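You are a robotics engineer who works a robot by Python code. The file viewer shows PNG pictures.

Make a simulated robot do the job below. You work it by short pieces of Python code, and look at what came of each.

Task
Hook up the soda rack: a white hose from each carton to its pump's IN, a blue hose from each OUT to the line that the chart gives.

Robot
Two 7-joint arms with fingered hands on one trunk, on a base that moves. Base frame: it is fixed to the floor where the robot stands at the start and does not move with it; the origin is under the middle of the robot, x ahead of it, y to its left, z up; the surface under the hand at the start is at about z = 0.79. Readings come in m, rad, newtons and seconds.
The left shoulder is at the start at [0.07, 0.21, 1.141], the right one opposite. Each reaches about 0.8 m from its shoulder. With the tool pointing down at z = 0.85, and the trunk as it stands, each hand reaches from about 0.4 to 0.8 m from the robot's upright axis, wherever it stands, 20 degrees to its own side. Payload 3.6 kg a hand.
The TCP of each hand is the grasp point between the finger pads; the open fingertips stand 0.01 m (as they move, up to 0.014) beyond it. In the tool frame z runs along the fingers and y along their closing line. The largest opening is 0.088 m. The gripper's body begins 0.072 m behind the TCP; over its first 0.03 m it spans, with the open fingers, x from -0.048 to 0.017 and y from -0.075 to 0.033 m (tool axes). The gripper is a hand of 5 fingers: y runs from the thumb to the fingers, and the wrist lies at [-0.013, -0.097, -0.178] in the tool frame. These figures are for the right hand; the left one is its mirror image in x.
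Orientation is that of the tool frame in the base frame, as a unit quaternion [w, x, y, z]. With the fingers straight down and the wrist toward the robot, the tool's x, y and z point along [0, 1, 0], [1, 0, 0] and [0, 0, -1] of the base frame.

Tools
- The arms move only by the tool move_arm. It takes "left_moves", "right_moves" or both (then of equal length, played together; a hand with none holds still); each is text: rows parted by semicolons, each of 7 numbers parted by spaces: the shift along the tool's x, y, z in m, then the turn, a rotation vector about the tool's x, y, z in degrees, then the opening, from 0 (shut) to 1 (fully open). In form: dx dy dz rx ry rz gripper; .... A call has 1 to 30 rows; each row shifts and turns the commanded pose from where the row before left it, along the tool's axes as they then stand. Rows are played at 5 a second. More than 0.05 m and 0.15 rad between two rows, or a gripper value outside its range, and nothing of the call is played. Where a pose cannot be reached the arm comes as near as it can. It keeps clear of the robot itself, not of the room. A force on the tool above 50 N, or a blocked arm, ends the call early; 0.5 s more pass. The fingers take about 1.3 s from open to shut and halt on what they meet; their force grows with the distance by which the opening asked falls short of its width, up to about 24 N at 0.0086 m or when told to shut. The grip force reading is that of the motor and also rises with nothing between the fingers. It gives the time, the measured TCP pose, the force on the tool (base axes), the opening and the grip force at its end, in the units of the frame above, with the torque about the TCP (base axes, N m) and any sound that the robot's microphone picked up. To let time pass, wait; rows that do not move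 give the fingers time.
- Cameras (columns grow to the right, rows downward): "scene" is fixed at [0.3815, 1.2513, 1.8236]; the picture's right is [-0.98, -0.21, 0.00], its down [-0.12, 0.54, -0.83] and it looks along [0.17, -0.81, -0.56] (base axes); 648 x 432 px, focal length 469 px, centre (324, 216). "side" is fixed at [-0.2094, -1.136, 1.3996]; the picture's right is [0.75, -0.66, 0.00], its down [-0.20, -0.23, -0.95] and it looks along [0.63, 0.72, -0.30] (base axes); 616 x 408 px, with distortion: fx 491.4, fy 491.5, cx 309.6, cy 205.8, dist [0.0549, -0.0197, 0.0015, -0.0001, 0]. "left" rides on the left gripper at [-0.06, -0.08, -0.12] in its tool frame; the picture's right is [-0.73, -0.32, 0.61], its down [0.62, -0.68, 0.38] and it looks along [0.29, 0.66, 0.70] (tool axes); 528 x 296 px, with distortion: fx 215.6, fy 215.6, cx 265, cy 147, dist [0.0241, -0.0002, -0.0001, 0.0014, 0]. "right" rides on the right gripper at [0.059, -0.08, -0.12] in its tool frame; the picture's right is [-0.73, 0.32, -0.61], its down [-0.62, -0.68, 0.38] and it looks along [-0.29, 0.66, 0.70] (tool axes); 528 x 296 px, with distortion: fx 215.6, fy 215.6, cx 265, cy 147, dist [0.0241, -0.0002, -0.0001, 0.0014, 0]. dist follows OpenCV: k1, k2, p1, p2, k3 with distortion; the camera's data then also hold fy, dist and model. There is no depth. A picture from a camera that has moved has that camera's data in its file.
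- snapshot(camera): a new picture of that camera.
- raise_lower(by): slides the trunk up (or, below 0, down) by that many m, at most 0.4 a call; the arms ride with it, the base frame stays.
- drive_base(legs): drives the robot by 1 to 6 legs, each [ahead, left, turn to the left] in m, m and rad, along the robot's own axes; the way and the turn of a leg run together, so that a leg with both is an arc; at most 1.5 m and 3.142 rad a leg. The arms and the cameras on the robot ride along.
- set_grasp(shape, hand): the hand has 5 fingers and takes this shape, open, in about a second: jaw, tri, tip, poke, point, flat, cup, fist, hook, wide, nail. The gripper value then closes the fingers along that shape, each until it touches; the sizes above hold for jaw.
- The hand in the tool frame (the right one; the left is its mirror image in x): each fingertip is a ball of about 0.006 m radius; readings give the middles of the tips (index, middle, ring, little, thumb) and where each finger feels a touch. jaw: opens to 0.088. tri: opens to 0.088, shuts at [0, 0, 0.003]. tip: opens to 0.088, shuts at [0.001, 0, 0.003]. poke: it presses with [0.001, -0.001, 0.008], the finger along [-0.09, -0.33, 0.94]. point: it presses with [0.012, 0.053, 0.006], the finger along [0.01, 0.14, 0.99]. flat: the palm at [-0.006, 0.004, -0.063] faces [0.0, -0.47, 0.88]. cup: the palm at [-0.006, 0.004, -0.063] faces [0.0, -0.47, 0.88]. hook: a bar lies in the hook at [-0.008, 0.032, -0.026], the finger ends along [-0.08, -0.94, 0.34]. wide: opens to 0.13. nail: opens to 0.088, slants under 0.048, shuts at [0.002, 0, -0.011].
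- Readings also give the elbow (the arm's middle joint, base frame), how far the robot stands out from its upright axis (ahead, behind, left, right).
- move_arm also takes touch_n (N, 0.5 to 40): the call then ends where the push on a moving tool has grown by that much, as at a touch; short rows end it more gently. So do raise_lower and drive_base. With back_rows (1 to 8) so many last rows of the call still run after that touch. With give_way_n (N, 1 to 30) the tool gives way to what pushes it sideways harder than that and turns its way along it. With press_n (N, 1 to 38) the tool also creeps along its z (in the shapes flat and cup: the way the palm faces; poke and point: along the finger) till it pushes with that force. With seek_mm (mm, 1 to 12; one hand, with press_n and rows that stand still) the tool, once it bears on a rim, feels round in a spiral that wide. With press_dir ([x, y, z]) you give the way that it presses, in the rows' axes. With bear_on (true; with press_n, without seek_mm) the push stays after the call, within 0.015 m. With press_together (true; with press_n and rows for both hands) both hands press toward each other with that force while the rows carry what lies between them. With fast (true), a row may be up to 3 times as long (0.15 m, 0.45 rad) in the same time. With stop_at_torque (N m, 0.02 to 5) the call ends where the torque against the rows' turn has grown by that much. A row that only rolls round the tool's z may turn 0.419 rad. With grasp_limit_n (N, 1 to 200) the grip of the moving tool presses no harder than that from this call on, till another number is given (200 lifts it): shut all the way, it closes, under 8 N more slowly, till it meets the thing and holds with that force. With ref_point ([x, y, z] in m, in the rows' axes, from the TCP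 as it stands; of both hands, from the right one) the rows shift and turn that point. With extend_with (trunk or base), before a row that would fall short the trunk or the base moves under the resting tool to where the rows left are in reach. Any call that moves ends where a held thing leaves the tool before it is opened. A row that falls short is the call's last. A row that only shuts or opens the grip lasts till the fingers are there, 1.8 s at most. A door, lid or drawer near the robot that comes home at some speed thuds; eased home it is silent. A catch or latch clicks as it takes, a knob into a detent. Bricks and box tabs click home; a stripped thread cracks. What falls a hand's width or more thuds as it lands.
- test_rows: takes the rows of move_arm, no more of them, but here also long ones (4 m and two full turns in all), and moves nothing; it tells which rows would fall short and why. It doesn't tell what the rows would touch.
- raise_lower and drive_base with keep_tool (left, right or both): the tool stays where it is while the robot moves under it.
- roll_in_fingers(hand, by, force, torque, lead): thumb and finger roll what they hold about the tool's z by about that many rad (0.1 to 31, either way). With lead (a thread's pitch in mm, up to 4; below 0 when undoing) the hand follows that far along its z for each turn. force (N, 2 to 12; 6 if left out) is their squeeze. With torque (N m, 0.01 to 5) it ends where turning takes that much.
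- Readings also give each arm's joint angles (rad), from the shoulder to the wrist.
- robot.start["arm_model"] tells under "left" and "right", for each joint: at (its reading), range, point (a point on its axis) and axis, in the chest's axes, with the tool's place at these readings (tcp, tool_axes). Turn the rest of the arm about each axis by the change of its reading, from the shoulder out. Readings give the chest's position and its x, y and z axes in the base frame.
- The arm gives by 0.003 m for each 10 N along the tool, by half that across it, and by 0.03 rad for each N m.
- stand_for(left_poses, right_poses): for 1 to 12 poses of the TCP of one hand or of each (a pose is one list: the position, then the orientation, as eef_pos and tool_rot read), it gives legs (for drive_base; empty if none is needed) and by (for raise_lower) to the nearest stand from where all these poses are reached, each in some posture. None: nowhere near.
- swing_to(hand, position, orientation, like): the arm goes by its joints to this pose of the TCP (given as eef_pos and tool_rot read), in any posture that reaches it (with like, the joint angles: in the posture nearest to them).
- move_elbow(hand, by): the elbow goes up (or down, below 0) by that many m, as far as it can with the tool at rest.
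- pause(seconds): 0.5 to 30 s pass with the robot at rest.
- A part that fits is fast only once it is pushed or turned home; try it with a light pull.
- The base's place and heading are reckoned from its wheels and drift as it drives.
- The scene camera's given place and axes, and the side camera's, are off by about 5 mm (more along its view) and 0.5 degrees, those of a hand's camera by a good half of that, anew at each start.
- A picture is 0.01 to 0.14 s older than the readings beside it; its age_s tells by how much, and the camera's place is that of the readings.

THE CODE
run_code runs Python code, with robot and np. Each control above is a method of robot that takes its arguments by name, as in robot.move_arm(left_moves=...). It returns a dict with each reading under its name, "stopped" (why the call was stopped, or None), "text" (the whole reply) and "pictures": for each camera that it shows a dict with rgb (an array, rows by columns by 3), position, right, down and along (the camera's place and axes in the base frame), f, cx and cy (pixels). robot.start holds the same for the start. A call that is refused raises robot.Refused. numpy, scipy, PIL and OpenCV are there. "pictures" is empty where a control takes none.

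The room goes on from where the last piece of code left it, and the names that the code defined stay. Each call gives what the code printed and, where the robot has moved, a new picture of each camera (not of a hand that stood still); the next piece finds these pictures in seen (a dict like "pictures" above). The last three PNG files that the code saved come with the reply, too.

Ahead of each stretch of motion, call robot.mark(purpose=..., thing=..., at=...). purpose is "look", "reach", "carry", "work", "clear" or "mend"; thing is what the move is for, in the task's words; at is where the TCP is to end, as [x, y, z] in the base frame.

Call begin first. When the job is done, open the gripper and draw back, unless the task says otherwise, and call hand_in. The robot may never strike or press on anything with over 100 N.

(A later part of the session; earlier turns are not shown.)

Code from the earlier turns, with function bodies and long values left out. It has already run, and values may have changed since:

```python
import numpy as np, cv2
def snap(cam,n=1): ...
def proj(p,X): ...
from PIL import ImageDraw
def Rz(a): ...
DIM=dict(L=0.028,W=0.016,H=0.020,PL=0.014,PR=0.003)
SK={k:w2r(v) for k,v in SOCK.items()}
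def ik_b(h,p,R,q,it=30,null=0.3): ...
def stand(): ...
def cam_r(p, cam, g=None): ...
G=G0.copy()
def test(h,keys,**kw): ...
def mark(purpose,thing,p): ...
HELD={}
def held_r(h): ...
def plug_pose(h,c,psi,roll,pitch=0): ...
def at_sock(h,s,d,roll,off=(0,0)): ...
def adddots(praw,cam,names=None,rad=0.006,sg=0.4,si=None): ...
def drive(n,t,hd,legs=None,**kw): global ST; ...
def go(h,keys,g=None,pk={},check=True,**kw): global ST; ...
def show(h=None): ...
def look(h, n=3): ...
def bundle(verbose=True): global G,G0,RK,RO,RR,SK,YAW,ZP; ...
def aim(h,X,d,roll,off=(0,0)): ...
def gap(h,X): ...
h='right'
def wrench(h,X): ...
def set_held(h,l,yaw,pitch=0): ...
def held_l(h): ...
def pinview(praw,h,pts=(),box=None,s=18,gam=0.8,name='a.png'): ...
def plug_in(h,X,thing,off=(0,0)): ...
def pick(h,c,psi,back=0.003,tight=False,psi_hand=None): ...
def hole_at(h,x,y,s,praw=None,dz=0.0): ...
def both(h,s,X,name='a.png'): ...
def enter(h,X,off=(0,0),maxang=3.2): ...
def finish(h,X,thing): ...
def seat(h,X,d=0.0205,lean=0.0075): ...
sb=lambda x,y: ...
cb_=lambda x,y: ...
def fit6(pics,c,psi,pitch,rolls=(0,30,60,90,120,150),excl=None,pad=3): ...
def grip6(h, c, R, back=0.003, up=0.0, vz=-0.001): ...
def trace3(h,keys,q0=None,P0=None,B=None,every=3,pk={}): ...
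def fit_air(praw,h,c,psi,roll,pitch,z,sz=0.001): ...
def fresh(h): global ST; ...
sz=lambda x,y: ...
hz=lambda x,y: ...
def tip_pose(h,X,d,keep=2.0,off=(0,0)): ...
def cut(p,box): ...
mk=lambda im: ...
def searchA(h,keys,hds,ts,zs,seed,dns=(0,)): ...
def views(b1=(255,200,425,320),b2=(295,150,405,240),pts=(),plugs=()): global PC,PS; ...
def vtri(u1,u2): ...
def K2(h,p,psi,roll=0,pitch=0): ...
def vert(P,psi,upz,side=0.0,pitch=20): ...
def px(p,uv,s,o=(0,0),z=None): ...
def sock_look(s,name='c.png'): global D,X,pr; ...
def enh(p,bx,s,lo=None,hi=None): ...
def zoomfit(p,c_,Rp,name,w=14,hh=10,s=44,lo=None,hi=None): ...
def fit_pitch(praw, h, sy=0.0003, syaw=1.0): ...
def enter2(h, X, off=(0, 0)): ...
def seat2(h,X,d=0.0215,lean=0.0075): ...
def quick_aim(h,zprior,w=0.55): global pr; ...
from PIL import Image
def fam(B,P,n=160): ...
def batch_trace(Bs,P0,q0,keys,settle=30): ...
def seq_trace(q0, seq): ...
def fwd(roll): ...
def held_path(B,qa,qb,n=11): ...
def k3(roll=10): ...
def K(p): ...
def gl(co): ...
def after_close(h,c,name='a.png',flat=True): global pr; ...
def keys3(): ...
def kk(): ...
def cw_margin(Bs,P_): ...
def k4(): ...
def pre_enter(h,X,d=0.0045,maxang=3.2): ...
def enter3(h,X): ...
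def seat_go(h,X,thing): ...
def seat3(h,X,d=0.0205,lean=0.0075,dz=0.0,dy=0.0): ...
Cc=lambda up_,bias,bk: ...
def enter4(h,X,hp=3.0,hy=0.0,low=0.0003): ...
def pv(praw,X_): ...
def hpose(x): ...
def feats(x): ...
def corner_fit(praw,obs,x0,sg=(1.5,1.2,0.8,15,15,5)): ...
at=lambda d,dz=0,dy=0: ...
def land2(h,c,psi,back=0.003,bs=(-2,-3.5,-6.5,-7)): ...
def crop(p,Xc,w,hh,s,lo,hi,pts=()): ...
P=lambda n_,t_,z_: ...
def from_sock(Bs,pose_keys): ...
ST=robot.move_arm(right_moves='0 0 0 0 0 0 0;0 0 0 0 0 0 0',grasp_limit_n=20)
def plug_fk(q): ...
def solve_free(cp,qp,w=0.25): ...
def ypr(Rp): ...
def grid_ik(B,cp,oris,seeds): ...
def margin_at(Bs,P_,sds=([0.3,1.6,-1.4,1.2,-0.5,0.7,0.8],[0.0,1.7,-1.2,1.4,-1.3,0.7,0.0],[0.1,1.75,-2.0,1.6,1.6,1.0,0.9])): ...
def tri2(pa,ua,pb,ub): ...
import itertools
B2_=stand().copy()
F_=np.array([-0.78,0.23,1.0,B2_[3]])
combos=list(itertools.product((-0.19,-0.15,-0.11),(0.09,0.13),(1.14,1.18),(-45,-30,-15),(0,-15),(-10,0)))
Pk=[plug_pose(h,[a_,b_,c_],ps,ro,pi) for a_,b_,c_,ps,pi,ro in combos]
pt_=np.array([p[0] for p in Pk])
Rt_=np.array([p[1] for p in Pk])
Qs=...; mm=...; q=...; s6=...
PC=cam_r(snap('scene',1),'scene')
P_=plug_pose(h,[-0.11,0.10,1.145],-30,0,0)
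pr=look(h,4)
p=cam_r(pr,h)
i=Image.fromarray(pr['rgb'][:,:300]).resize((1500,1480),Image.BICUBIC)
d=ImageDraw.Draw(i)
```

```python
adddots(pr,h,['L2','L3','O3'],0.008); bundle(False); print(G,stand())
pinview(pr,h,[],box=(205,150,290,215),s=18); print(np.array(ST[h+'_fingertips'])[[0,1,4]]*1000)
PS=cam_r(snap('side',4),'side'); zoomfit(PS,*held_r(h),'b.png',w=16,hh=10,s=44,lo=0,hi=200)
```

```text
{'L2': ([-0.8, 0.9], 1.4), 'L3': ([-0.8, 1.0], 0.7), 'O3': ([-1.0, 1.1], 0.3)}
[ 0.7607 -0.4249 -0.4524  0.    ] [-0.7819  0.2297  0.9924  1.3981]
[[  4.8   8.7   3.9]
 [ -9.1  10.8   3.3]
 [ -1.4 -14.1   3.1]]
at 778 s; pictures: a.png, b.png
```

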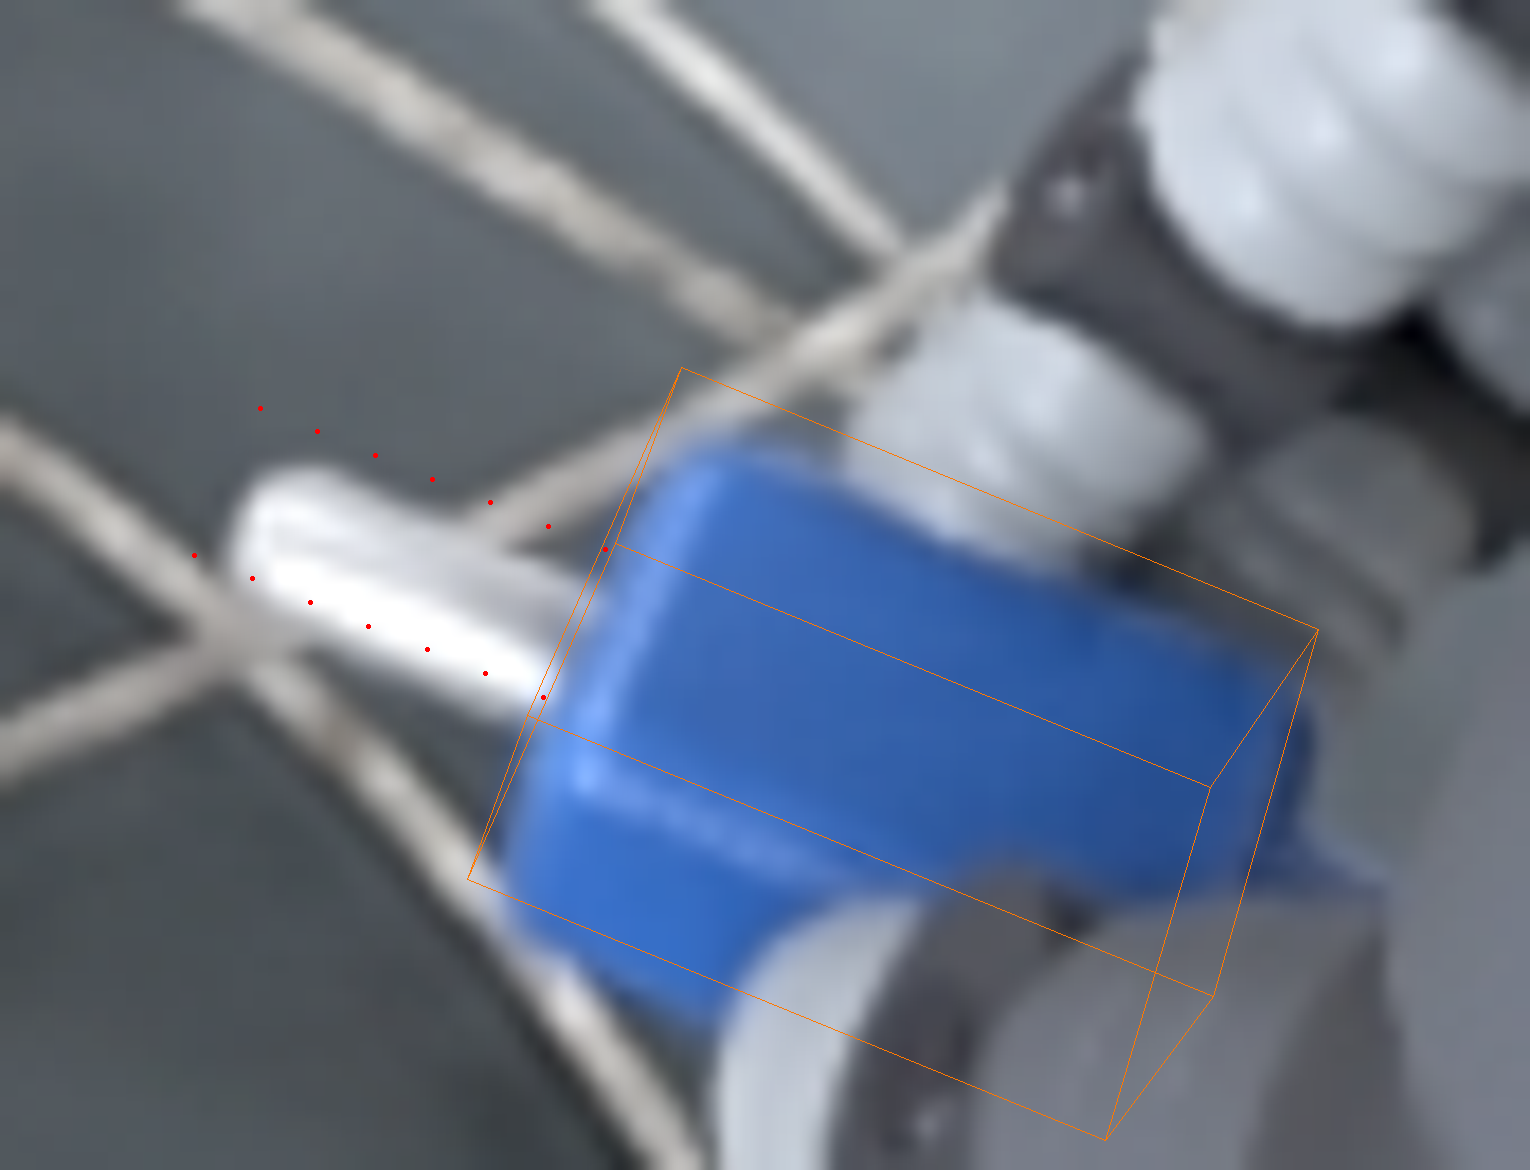

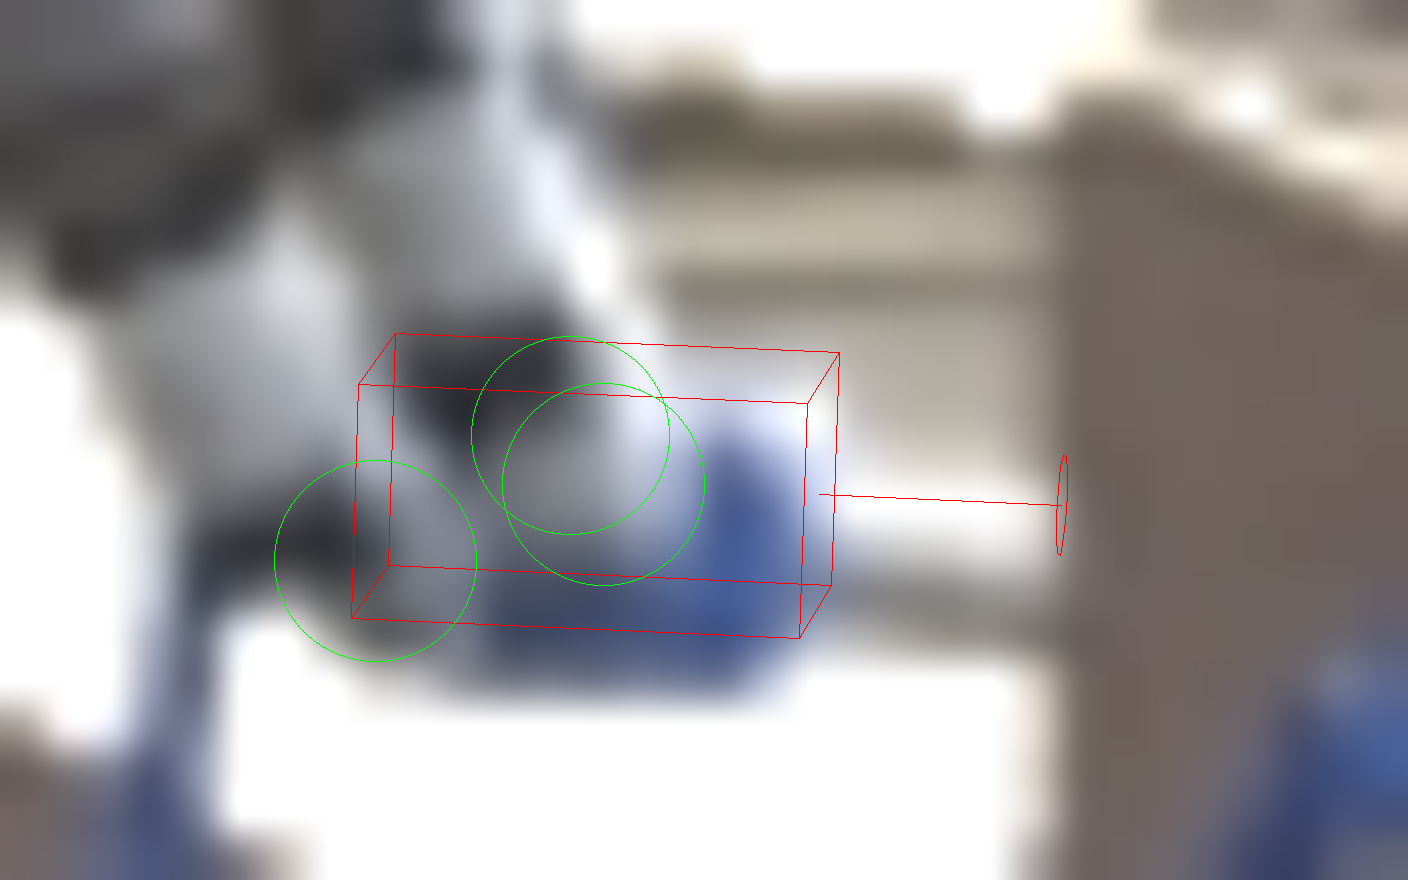

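```python
set_held(h,[1.8,1.7,-4.1],2.5,-4)
pinview(pr,h,[],box=(205,150,290,215),s=16); zoomfit(PS,*held_r(h),'b.png',w=16,hh=10,s=44,lo=0,hi=255)
keys=[at_sock(h,'L2',0.026,8)]; q=trace3(h,keys); print(test(h,keys))
```

```text
0.27 [-0.06  0.11  1.13] [-0.76  2.3  -0.5   1.52 -1.18  0.9  -0.15]
   0.43 [-0.01  0.1   1.11] [-0.72  2.1  -0.41  1.38 -1.42  0.83 -0.35]
  min margin 0.1 min |q6| 0.83 6 rows
every row is in reach
at 778 s; pictures: scene, side, a.png, b.png
```

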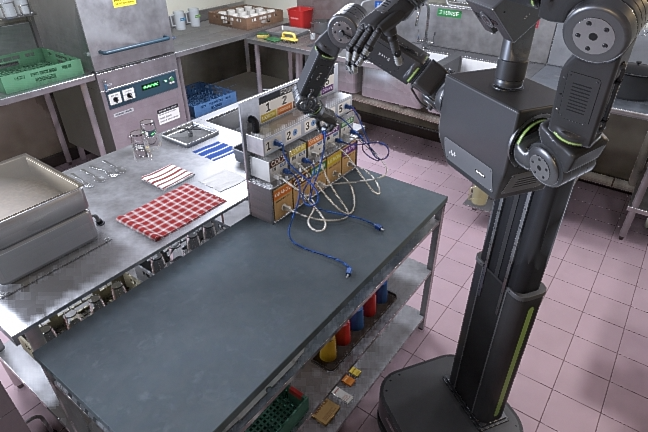

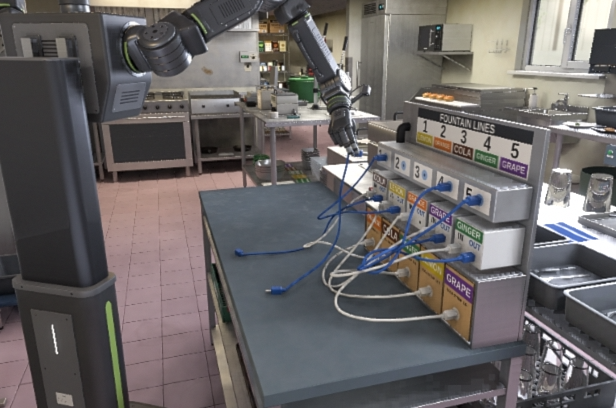

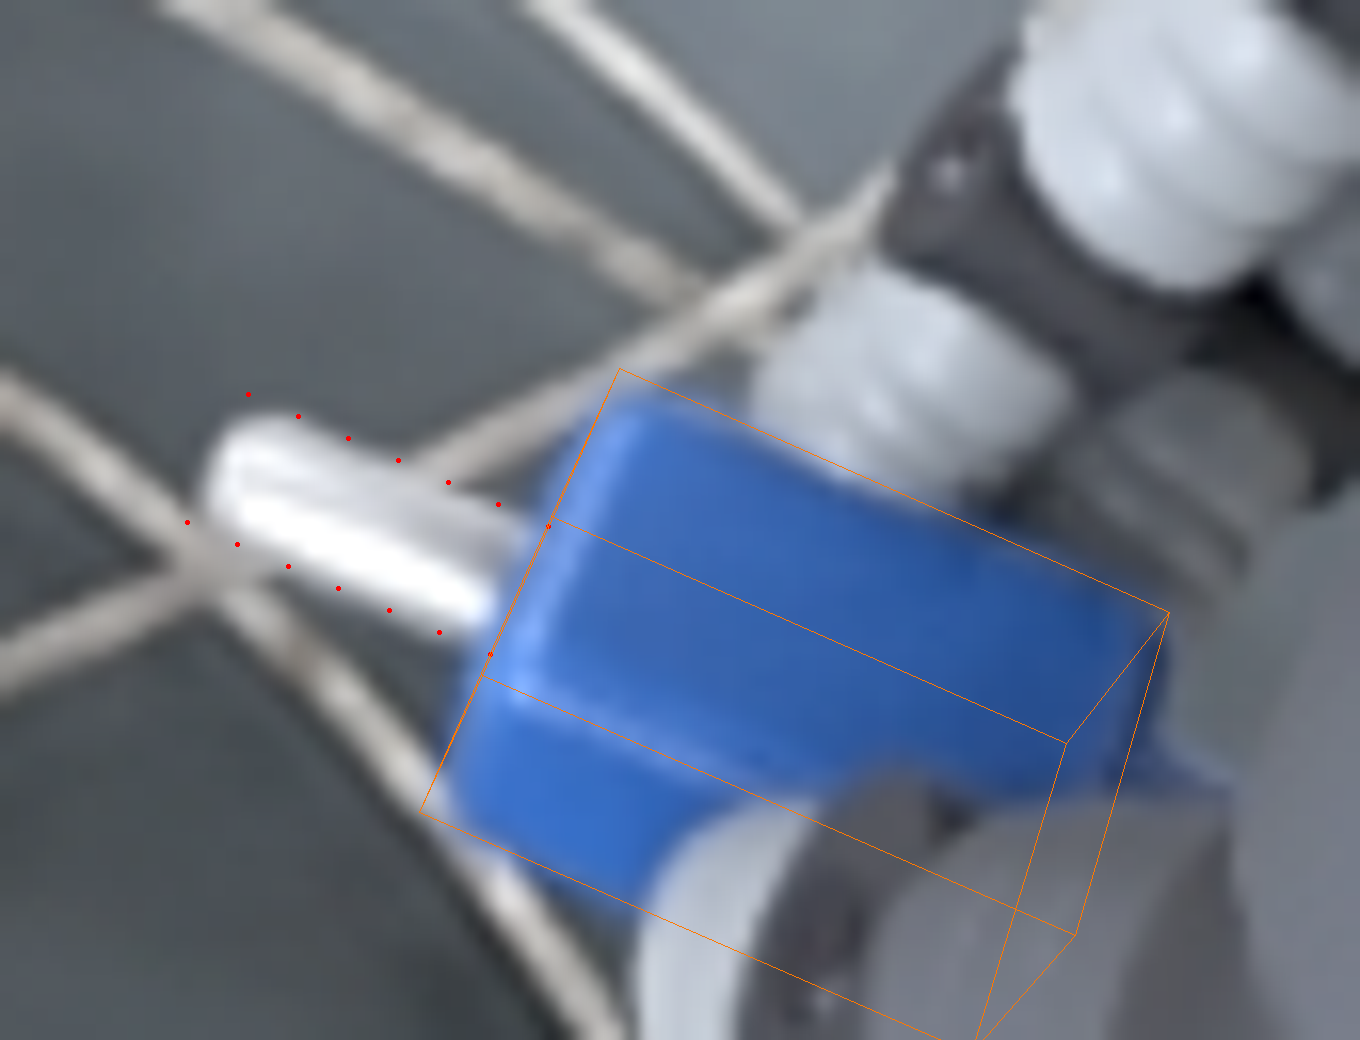

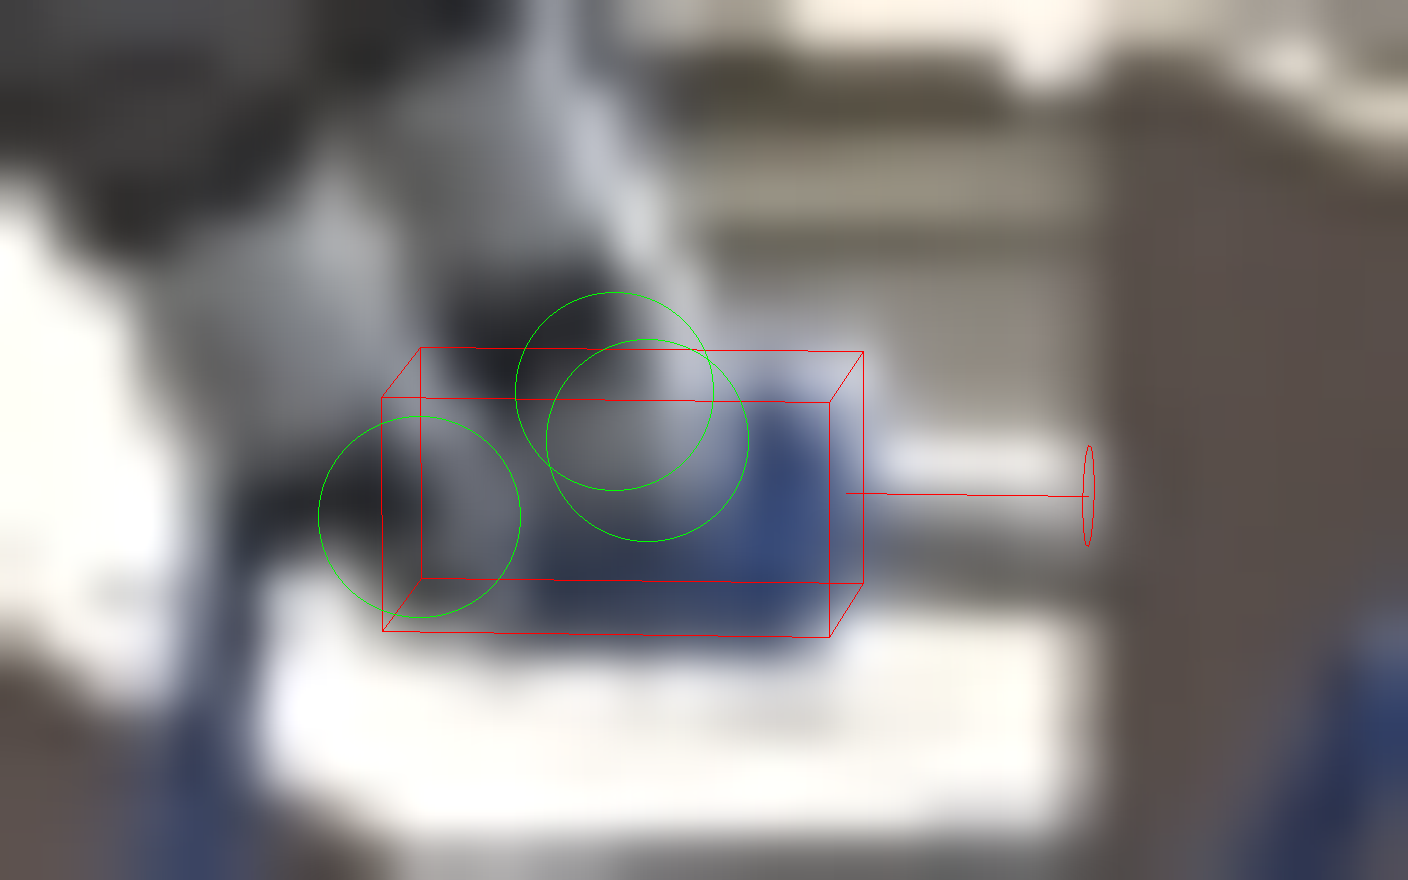

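```python
set_held(h,[1.8,2.0,-4.1],2.5,-4.5)
keys=[plug_pose(h,SK['L2']+[-DIM['L']/2-0.026,0,0],0,8,-1.5)]
mark('carry','last blue hose to line 2',keys[-1][0])
if go(h,keys,pk=dict(vs=0.035)): sock_look('L2')
```

```text
go 6 rows; off mm [ 0.6 -0.6 -0.9] deg [-0.14 -0.11 -0.1 ]
right p [-0.0135  0.1035  1.1053] F [-0.5 -0.7  0.2] w 0.0079 gf 20.3 q [-0.78  2.24 -0.55  1.45 -1.28  0.66 -0.32] t 780.0
   tips [[4.8, 8.7, 3.9], [-4.6, -13.6, 1.9]] touch [[3.3, 5.8, 2.8], [-8.9, 7.4, 2.9], [-4.0, -9.8, 1.4]]
{}
no holes seen
body front - socket mm [-25.4  -0.3   0.1] axis [ 1.    -0.002  0.029]
at 780 s; pictures: scene, right, side, c.png
```

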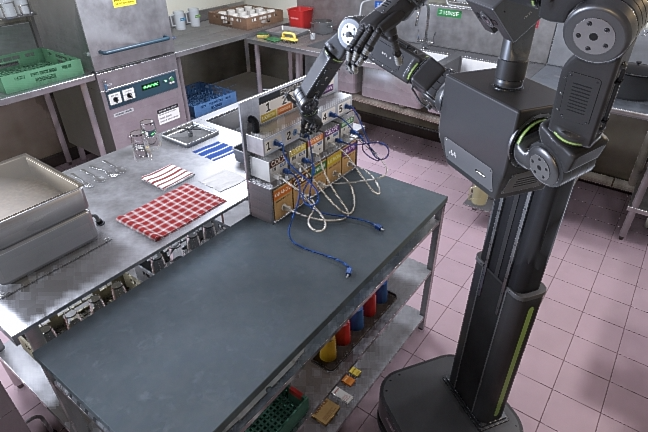

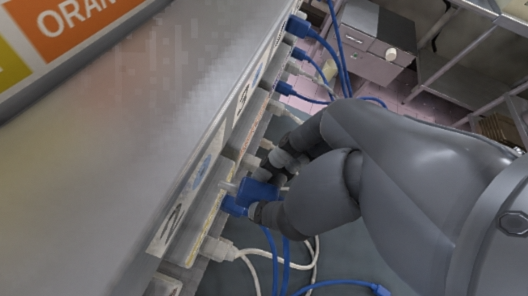

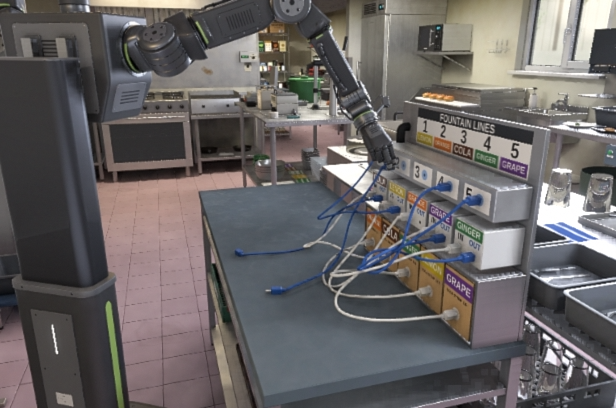

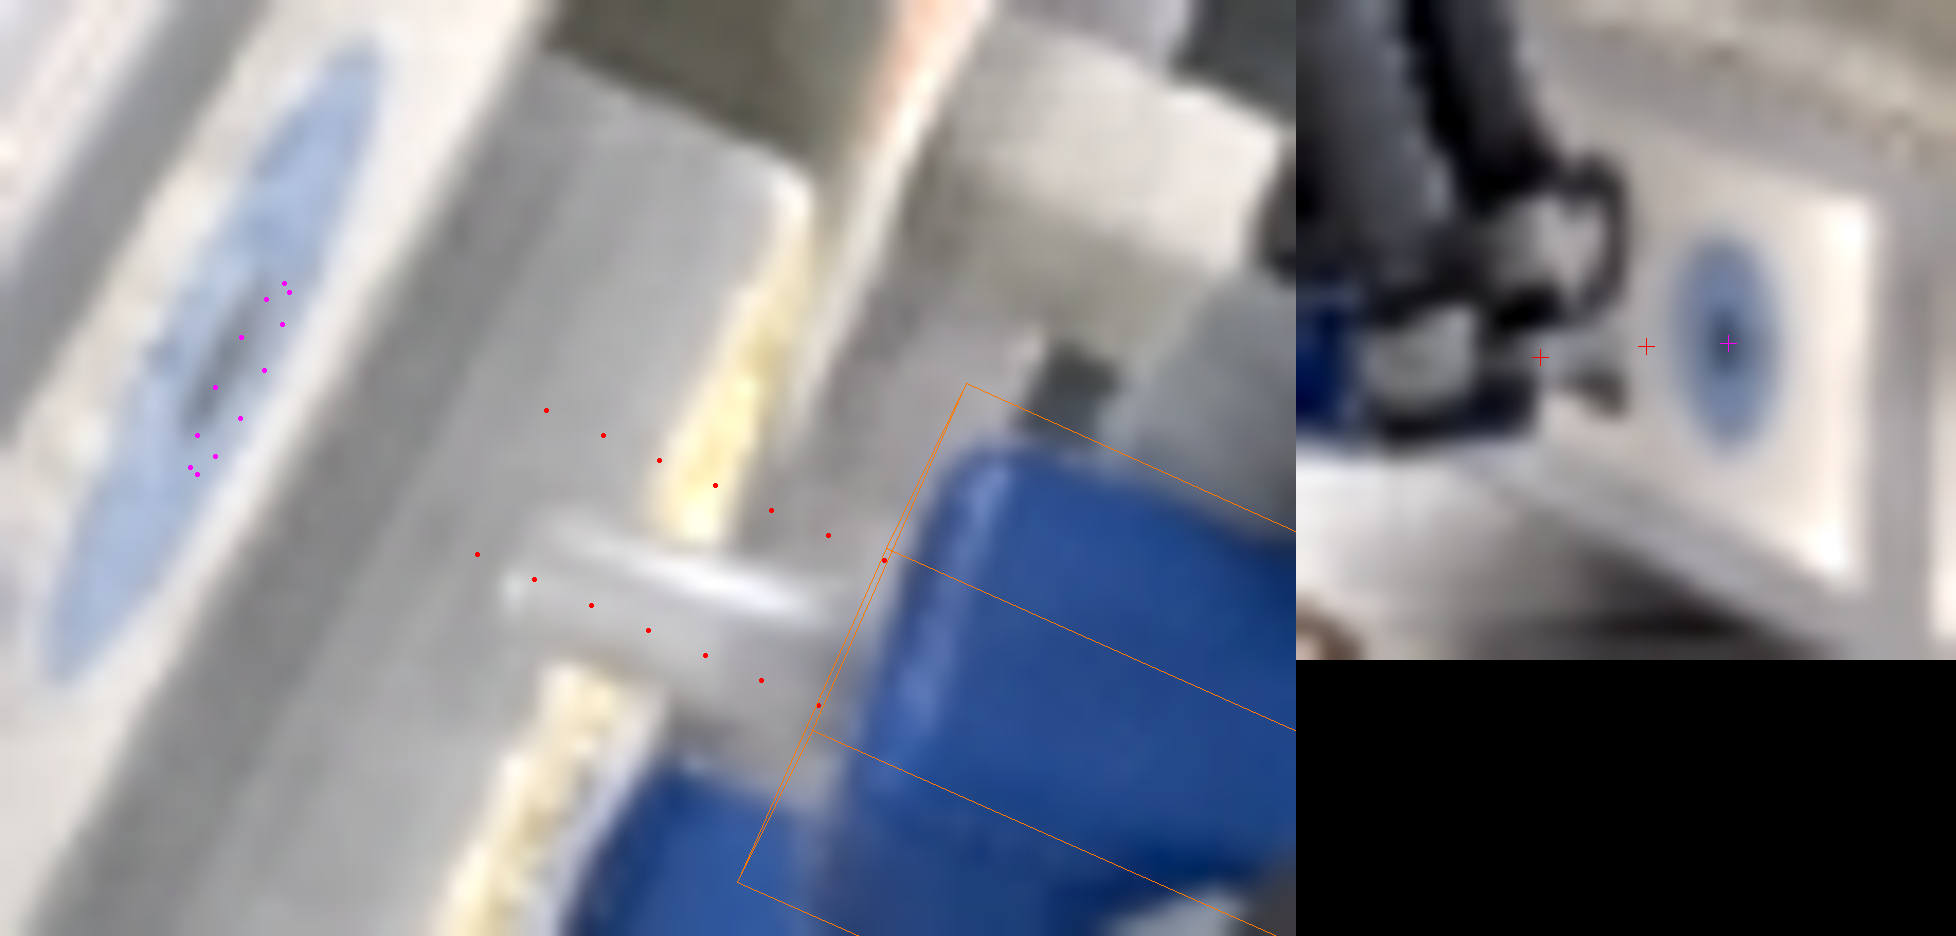

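```python
X=hole_at(h,221,357,'L2')
set_held(h,[0.4,2.7,-4.2],8.0,-6); pinview(pr,h,[X],box=(195,152,280,215),s=16); gap(h,X); print(np.array(ST[h+'_fingertips'])[[0,1,4]]*1000)
PS=cam_r(snap('side',3),'side'); zoomfit(PS,*held_r(h),'b.png',w=16,hh=10,s=44,lo=0,hi=200)
```

```text
socket - model [ 1.1 -0.5  0. ]
body front - socket mm [-28.    2.2   0.6] axis [0.994 0.089 0.068]
[[  4.8   8.7   3.9]
 [ -9.1  10.8   3.3]
 [ -4.6 -13.6   1.9]]
at 780 s; pictures: a.png, b.png
```

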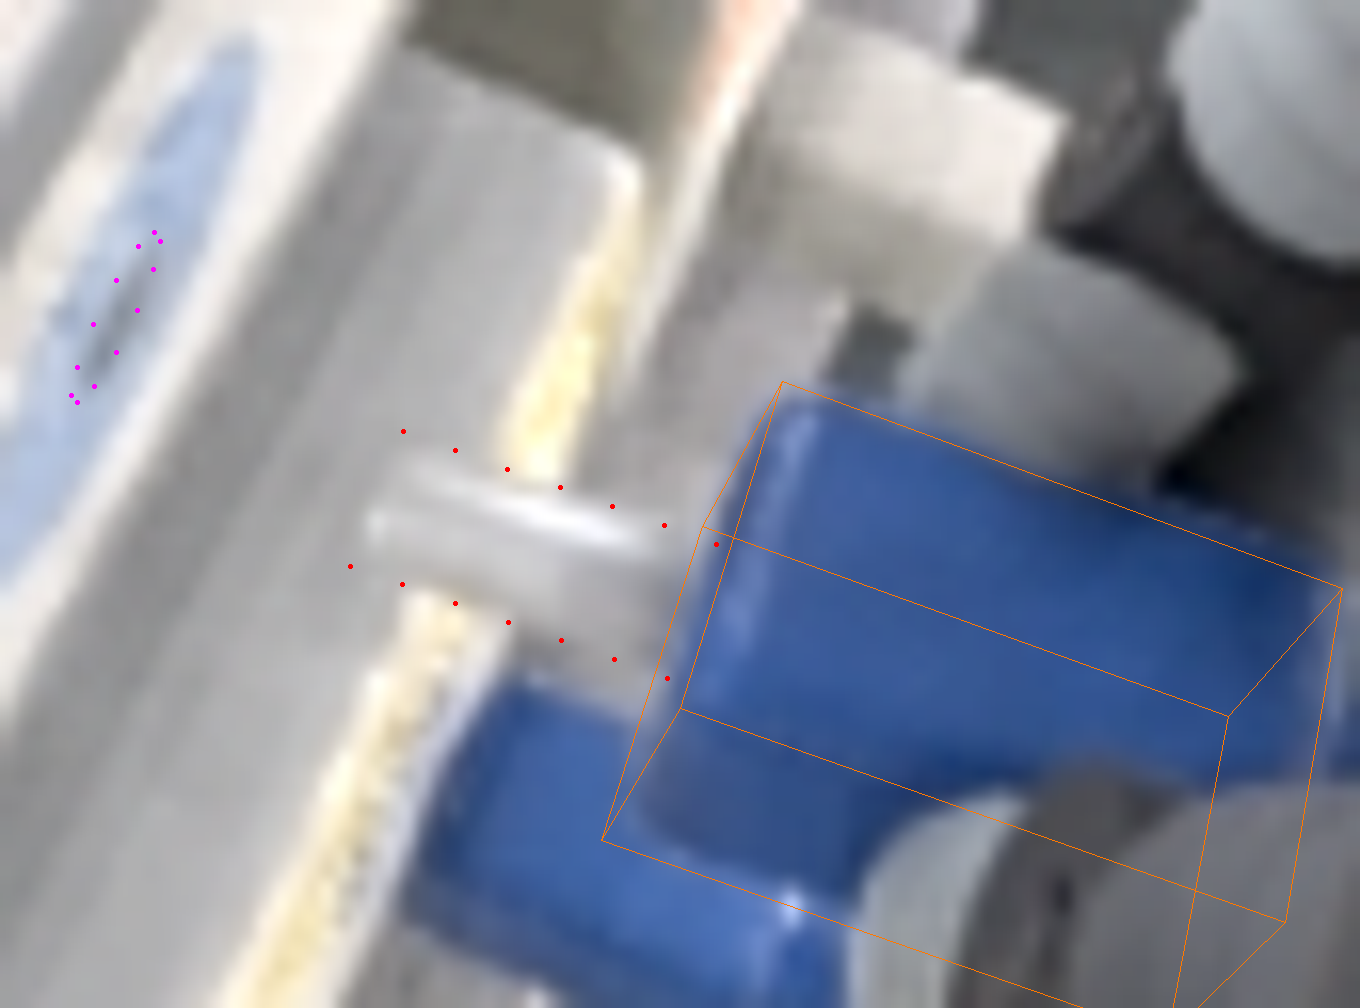

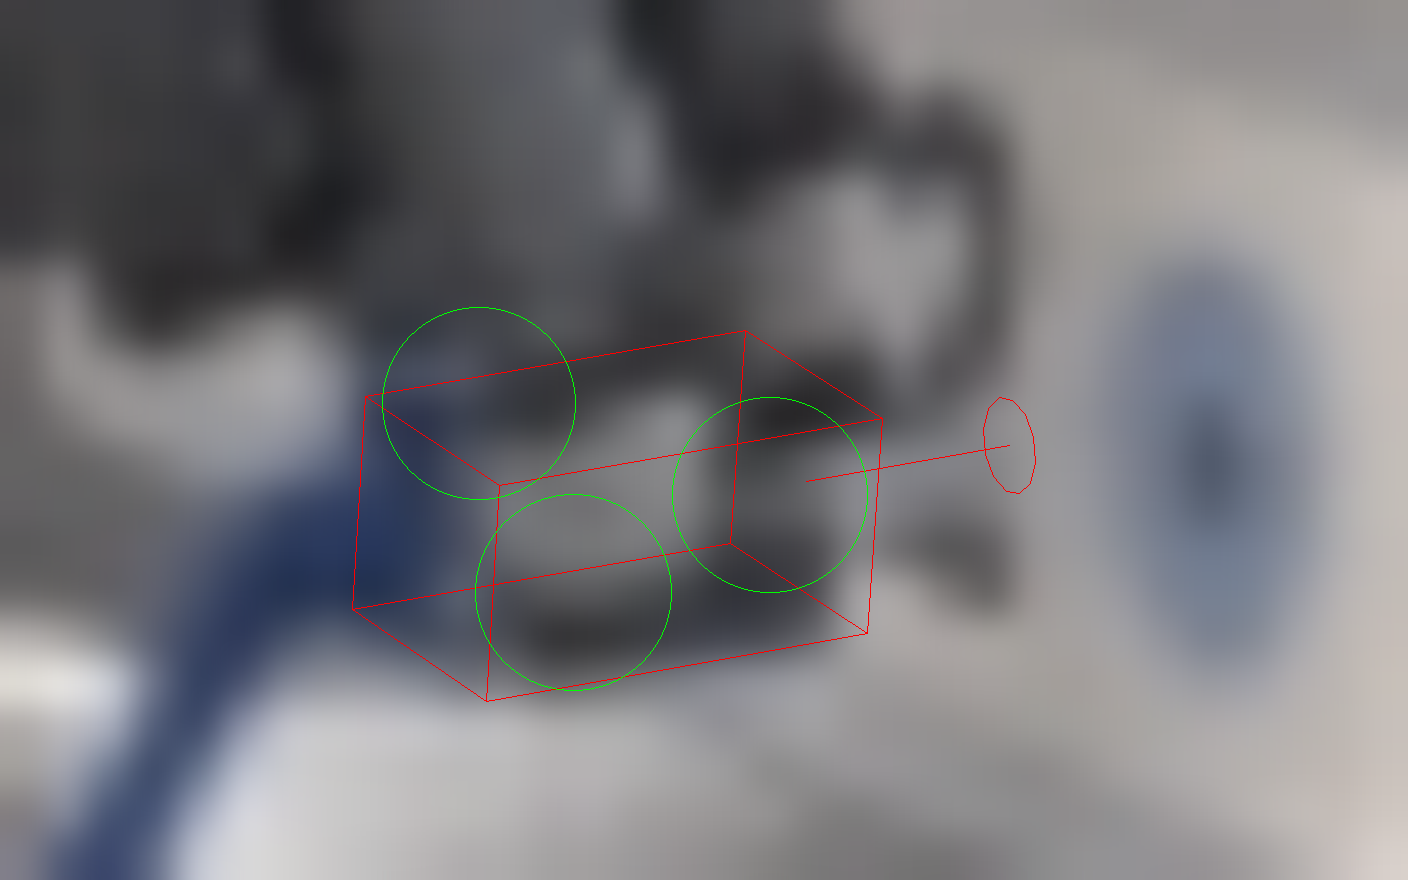

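```python
set_held(h,[0.3,2.9,-4.3],8.5,-5)
mark('work','last blue hose into line 2',aim(h,X,0,8)[0])
pre_enter(h,X,0.0045); pr=look(h,3); gap(h,X); cc,Rp=held_r(h); print('tip-X',((cc+Rp[:,0]*0.02755-X)*1000).round(1))
pinview(pr,h,[X],box=(195,152,280,215),s=16)
PS=cam_r(snap('side',3),'side'); zoomfit(PS,*held_r(h),'b.png',w=16,hh=10,s=44,lo=0,hi=200)
```

```text
right p [-0.0046  0.1021  1.1046] F [ 0.2 -0.4  0.3] w 0.007 gf 19.9 q [-0.82  2.18 -0.46  1.32 -1.19  0.78 -0.43] t 781.3
   tips [[8.2, 7.3, 4.1], [-2.6, -12.8, 2.5]] touch [[7.7, 6.6, 2.5], [-11.1, 7.1, 2.7], [-2.1, -10.1, 3.4]]
off [-0.2  0.1 -1.1]
body front - socket mm [-19.    0.2  -0.8] axis [0.999 0.031 0.013]
tip-X [-4.7  0.7 -0.6]
at 781 s; pictures: scene, right, side, a.png, b.png
```

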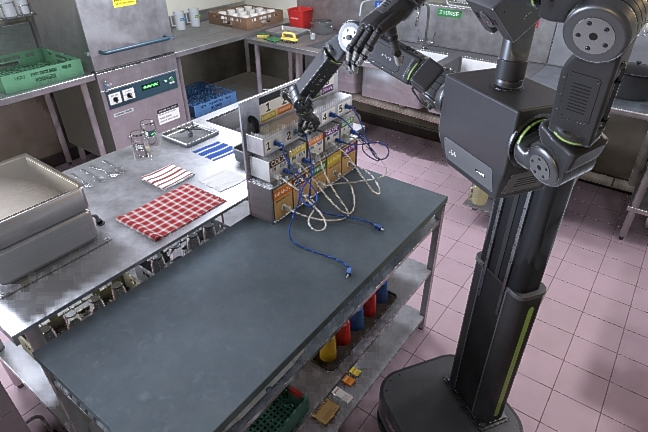

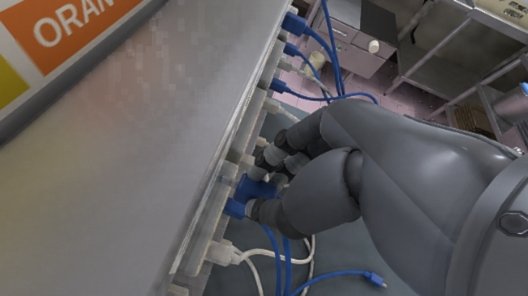

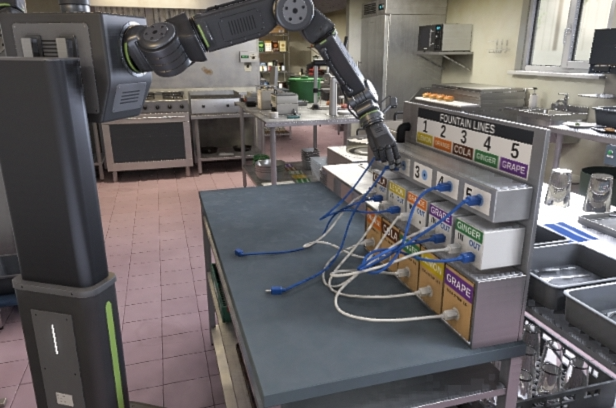

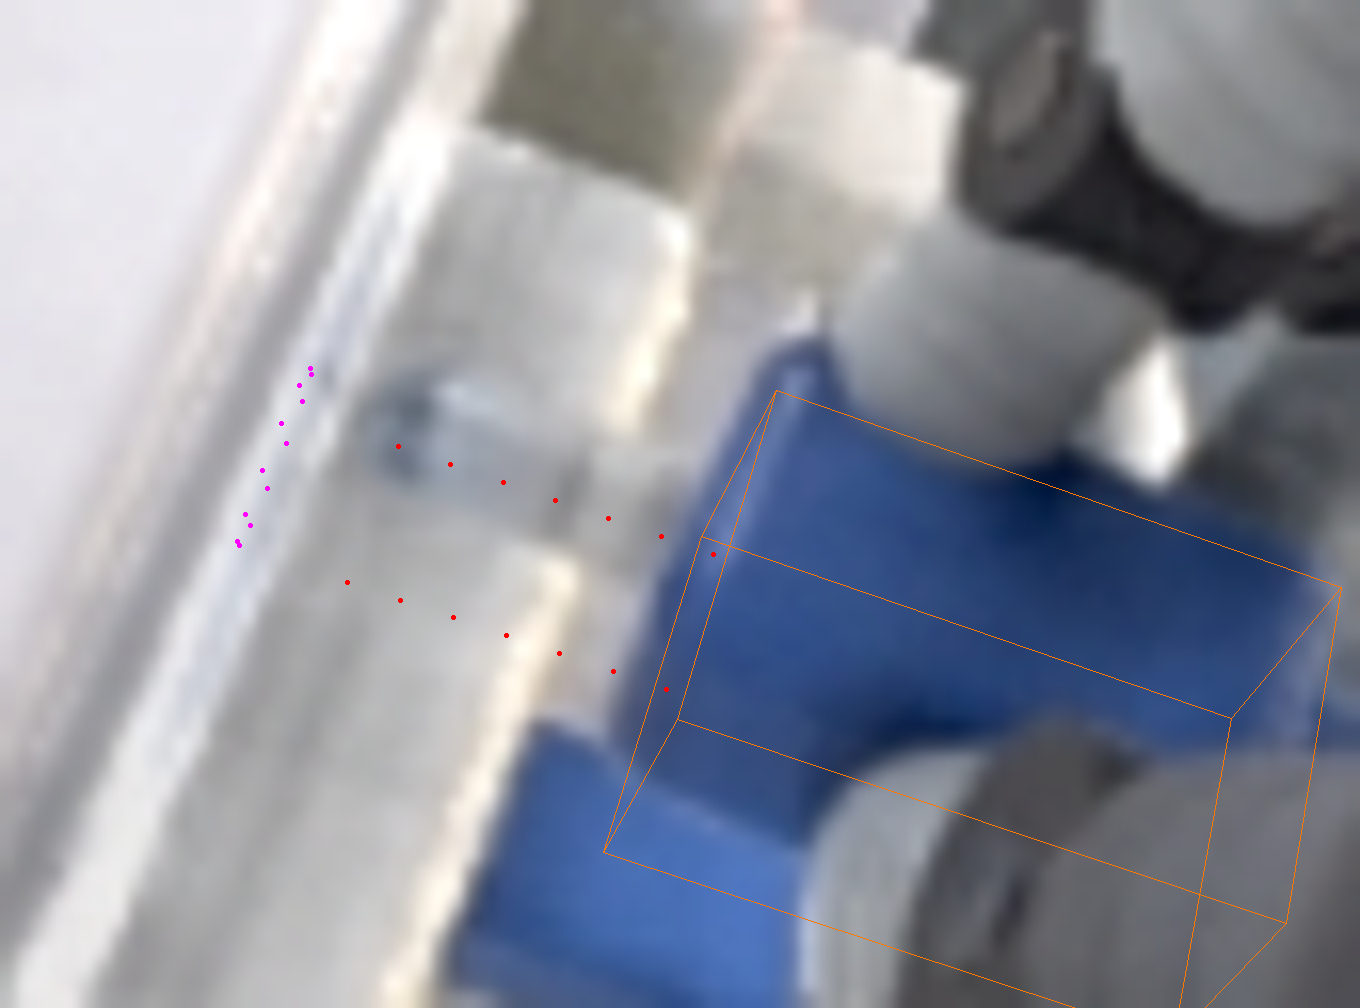

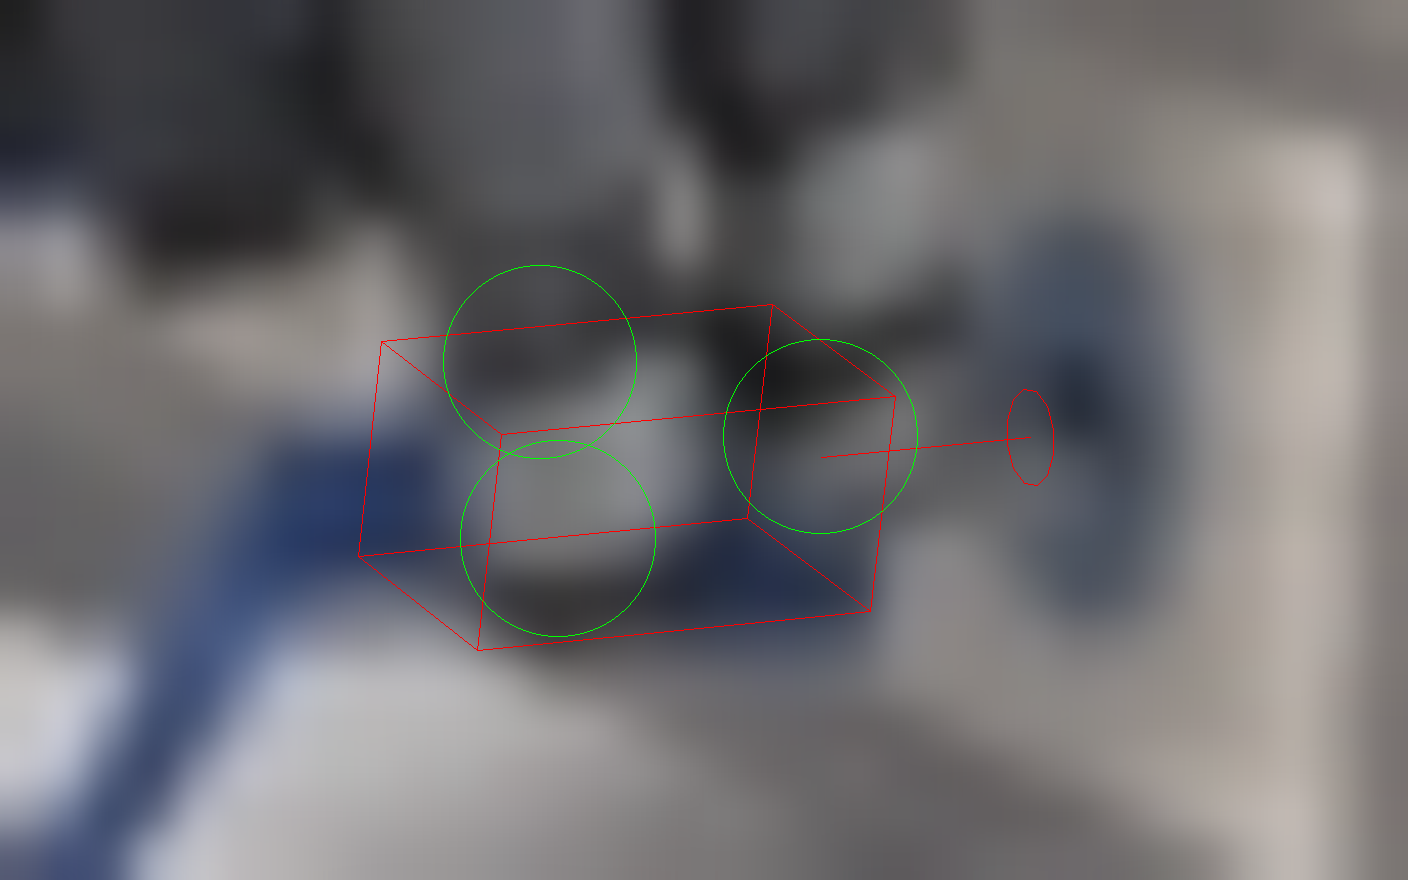

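```python
print(np.array(ST[h+'_fingertips'])[[0,1,4]]*1000)
cv_=lambda x,y:(((x+0.5)/16+5)*18-0.5,(y+0.5)/16*18-0.5)
obs=[cv_(*u) for u in [(372,422),(684,526),(718,570),(617,748),(797,345)]]
x=corner_fit(pr,obs,np.array([0.8,0,-5.2,7,-3,15.]),sg=(1.5,3,0.8,15,6,15)); HELD[h]=hpose(x); gap(h,X); cc,Rp=held_r(h); print('tip-X',((cc+Rp[:,0]*0.02755-X)*1000).round(1))
pinview(pr,h,[X],box=(195,152,280,215),s=16); zoomfit(PS,*held_r(h),'b.png',w=16,hh=10,s=44,lo=10,hi=130)
```

```text
[[  8.2   7.3   4.1]
 [ -9.7  11.3   2.3]
 [ -2.6 -12.8   2.5]]
[ 2.2 -1.1 -4.9  9.1 -5.8 13. ] sd [0.2 0.6 0.8 1.3 1.8 2.2] res [ 1.4  0.3 -0.3 -0.2 -0.   0.  -0.9  0.6 -1.3 -1. ]
body front - socket mm [-17.7  -3.7  -1.9] axis [0.999 0.039 0.027]
tip-X [-3.4 -3.2 -1.5]
at 781 s; pictures: a.png, b.png
```

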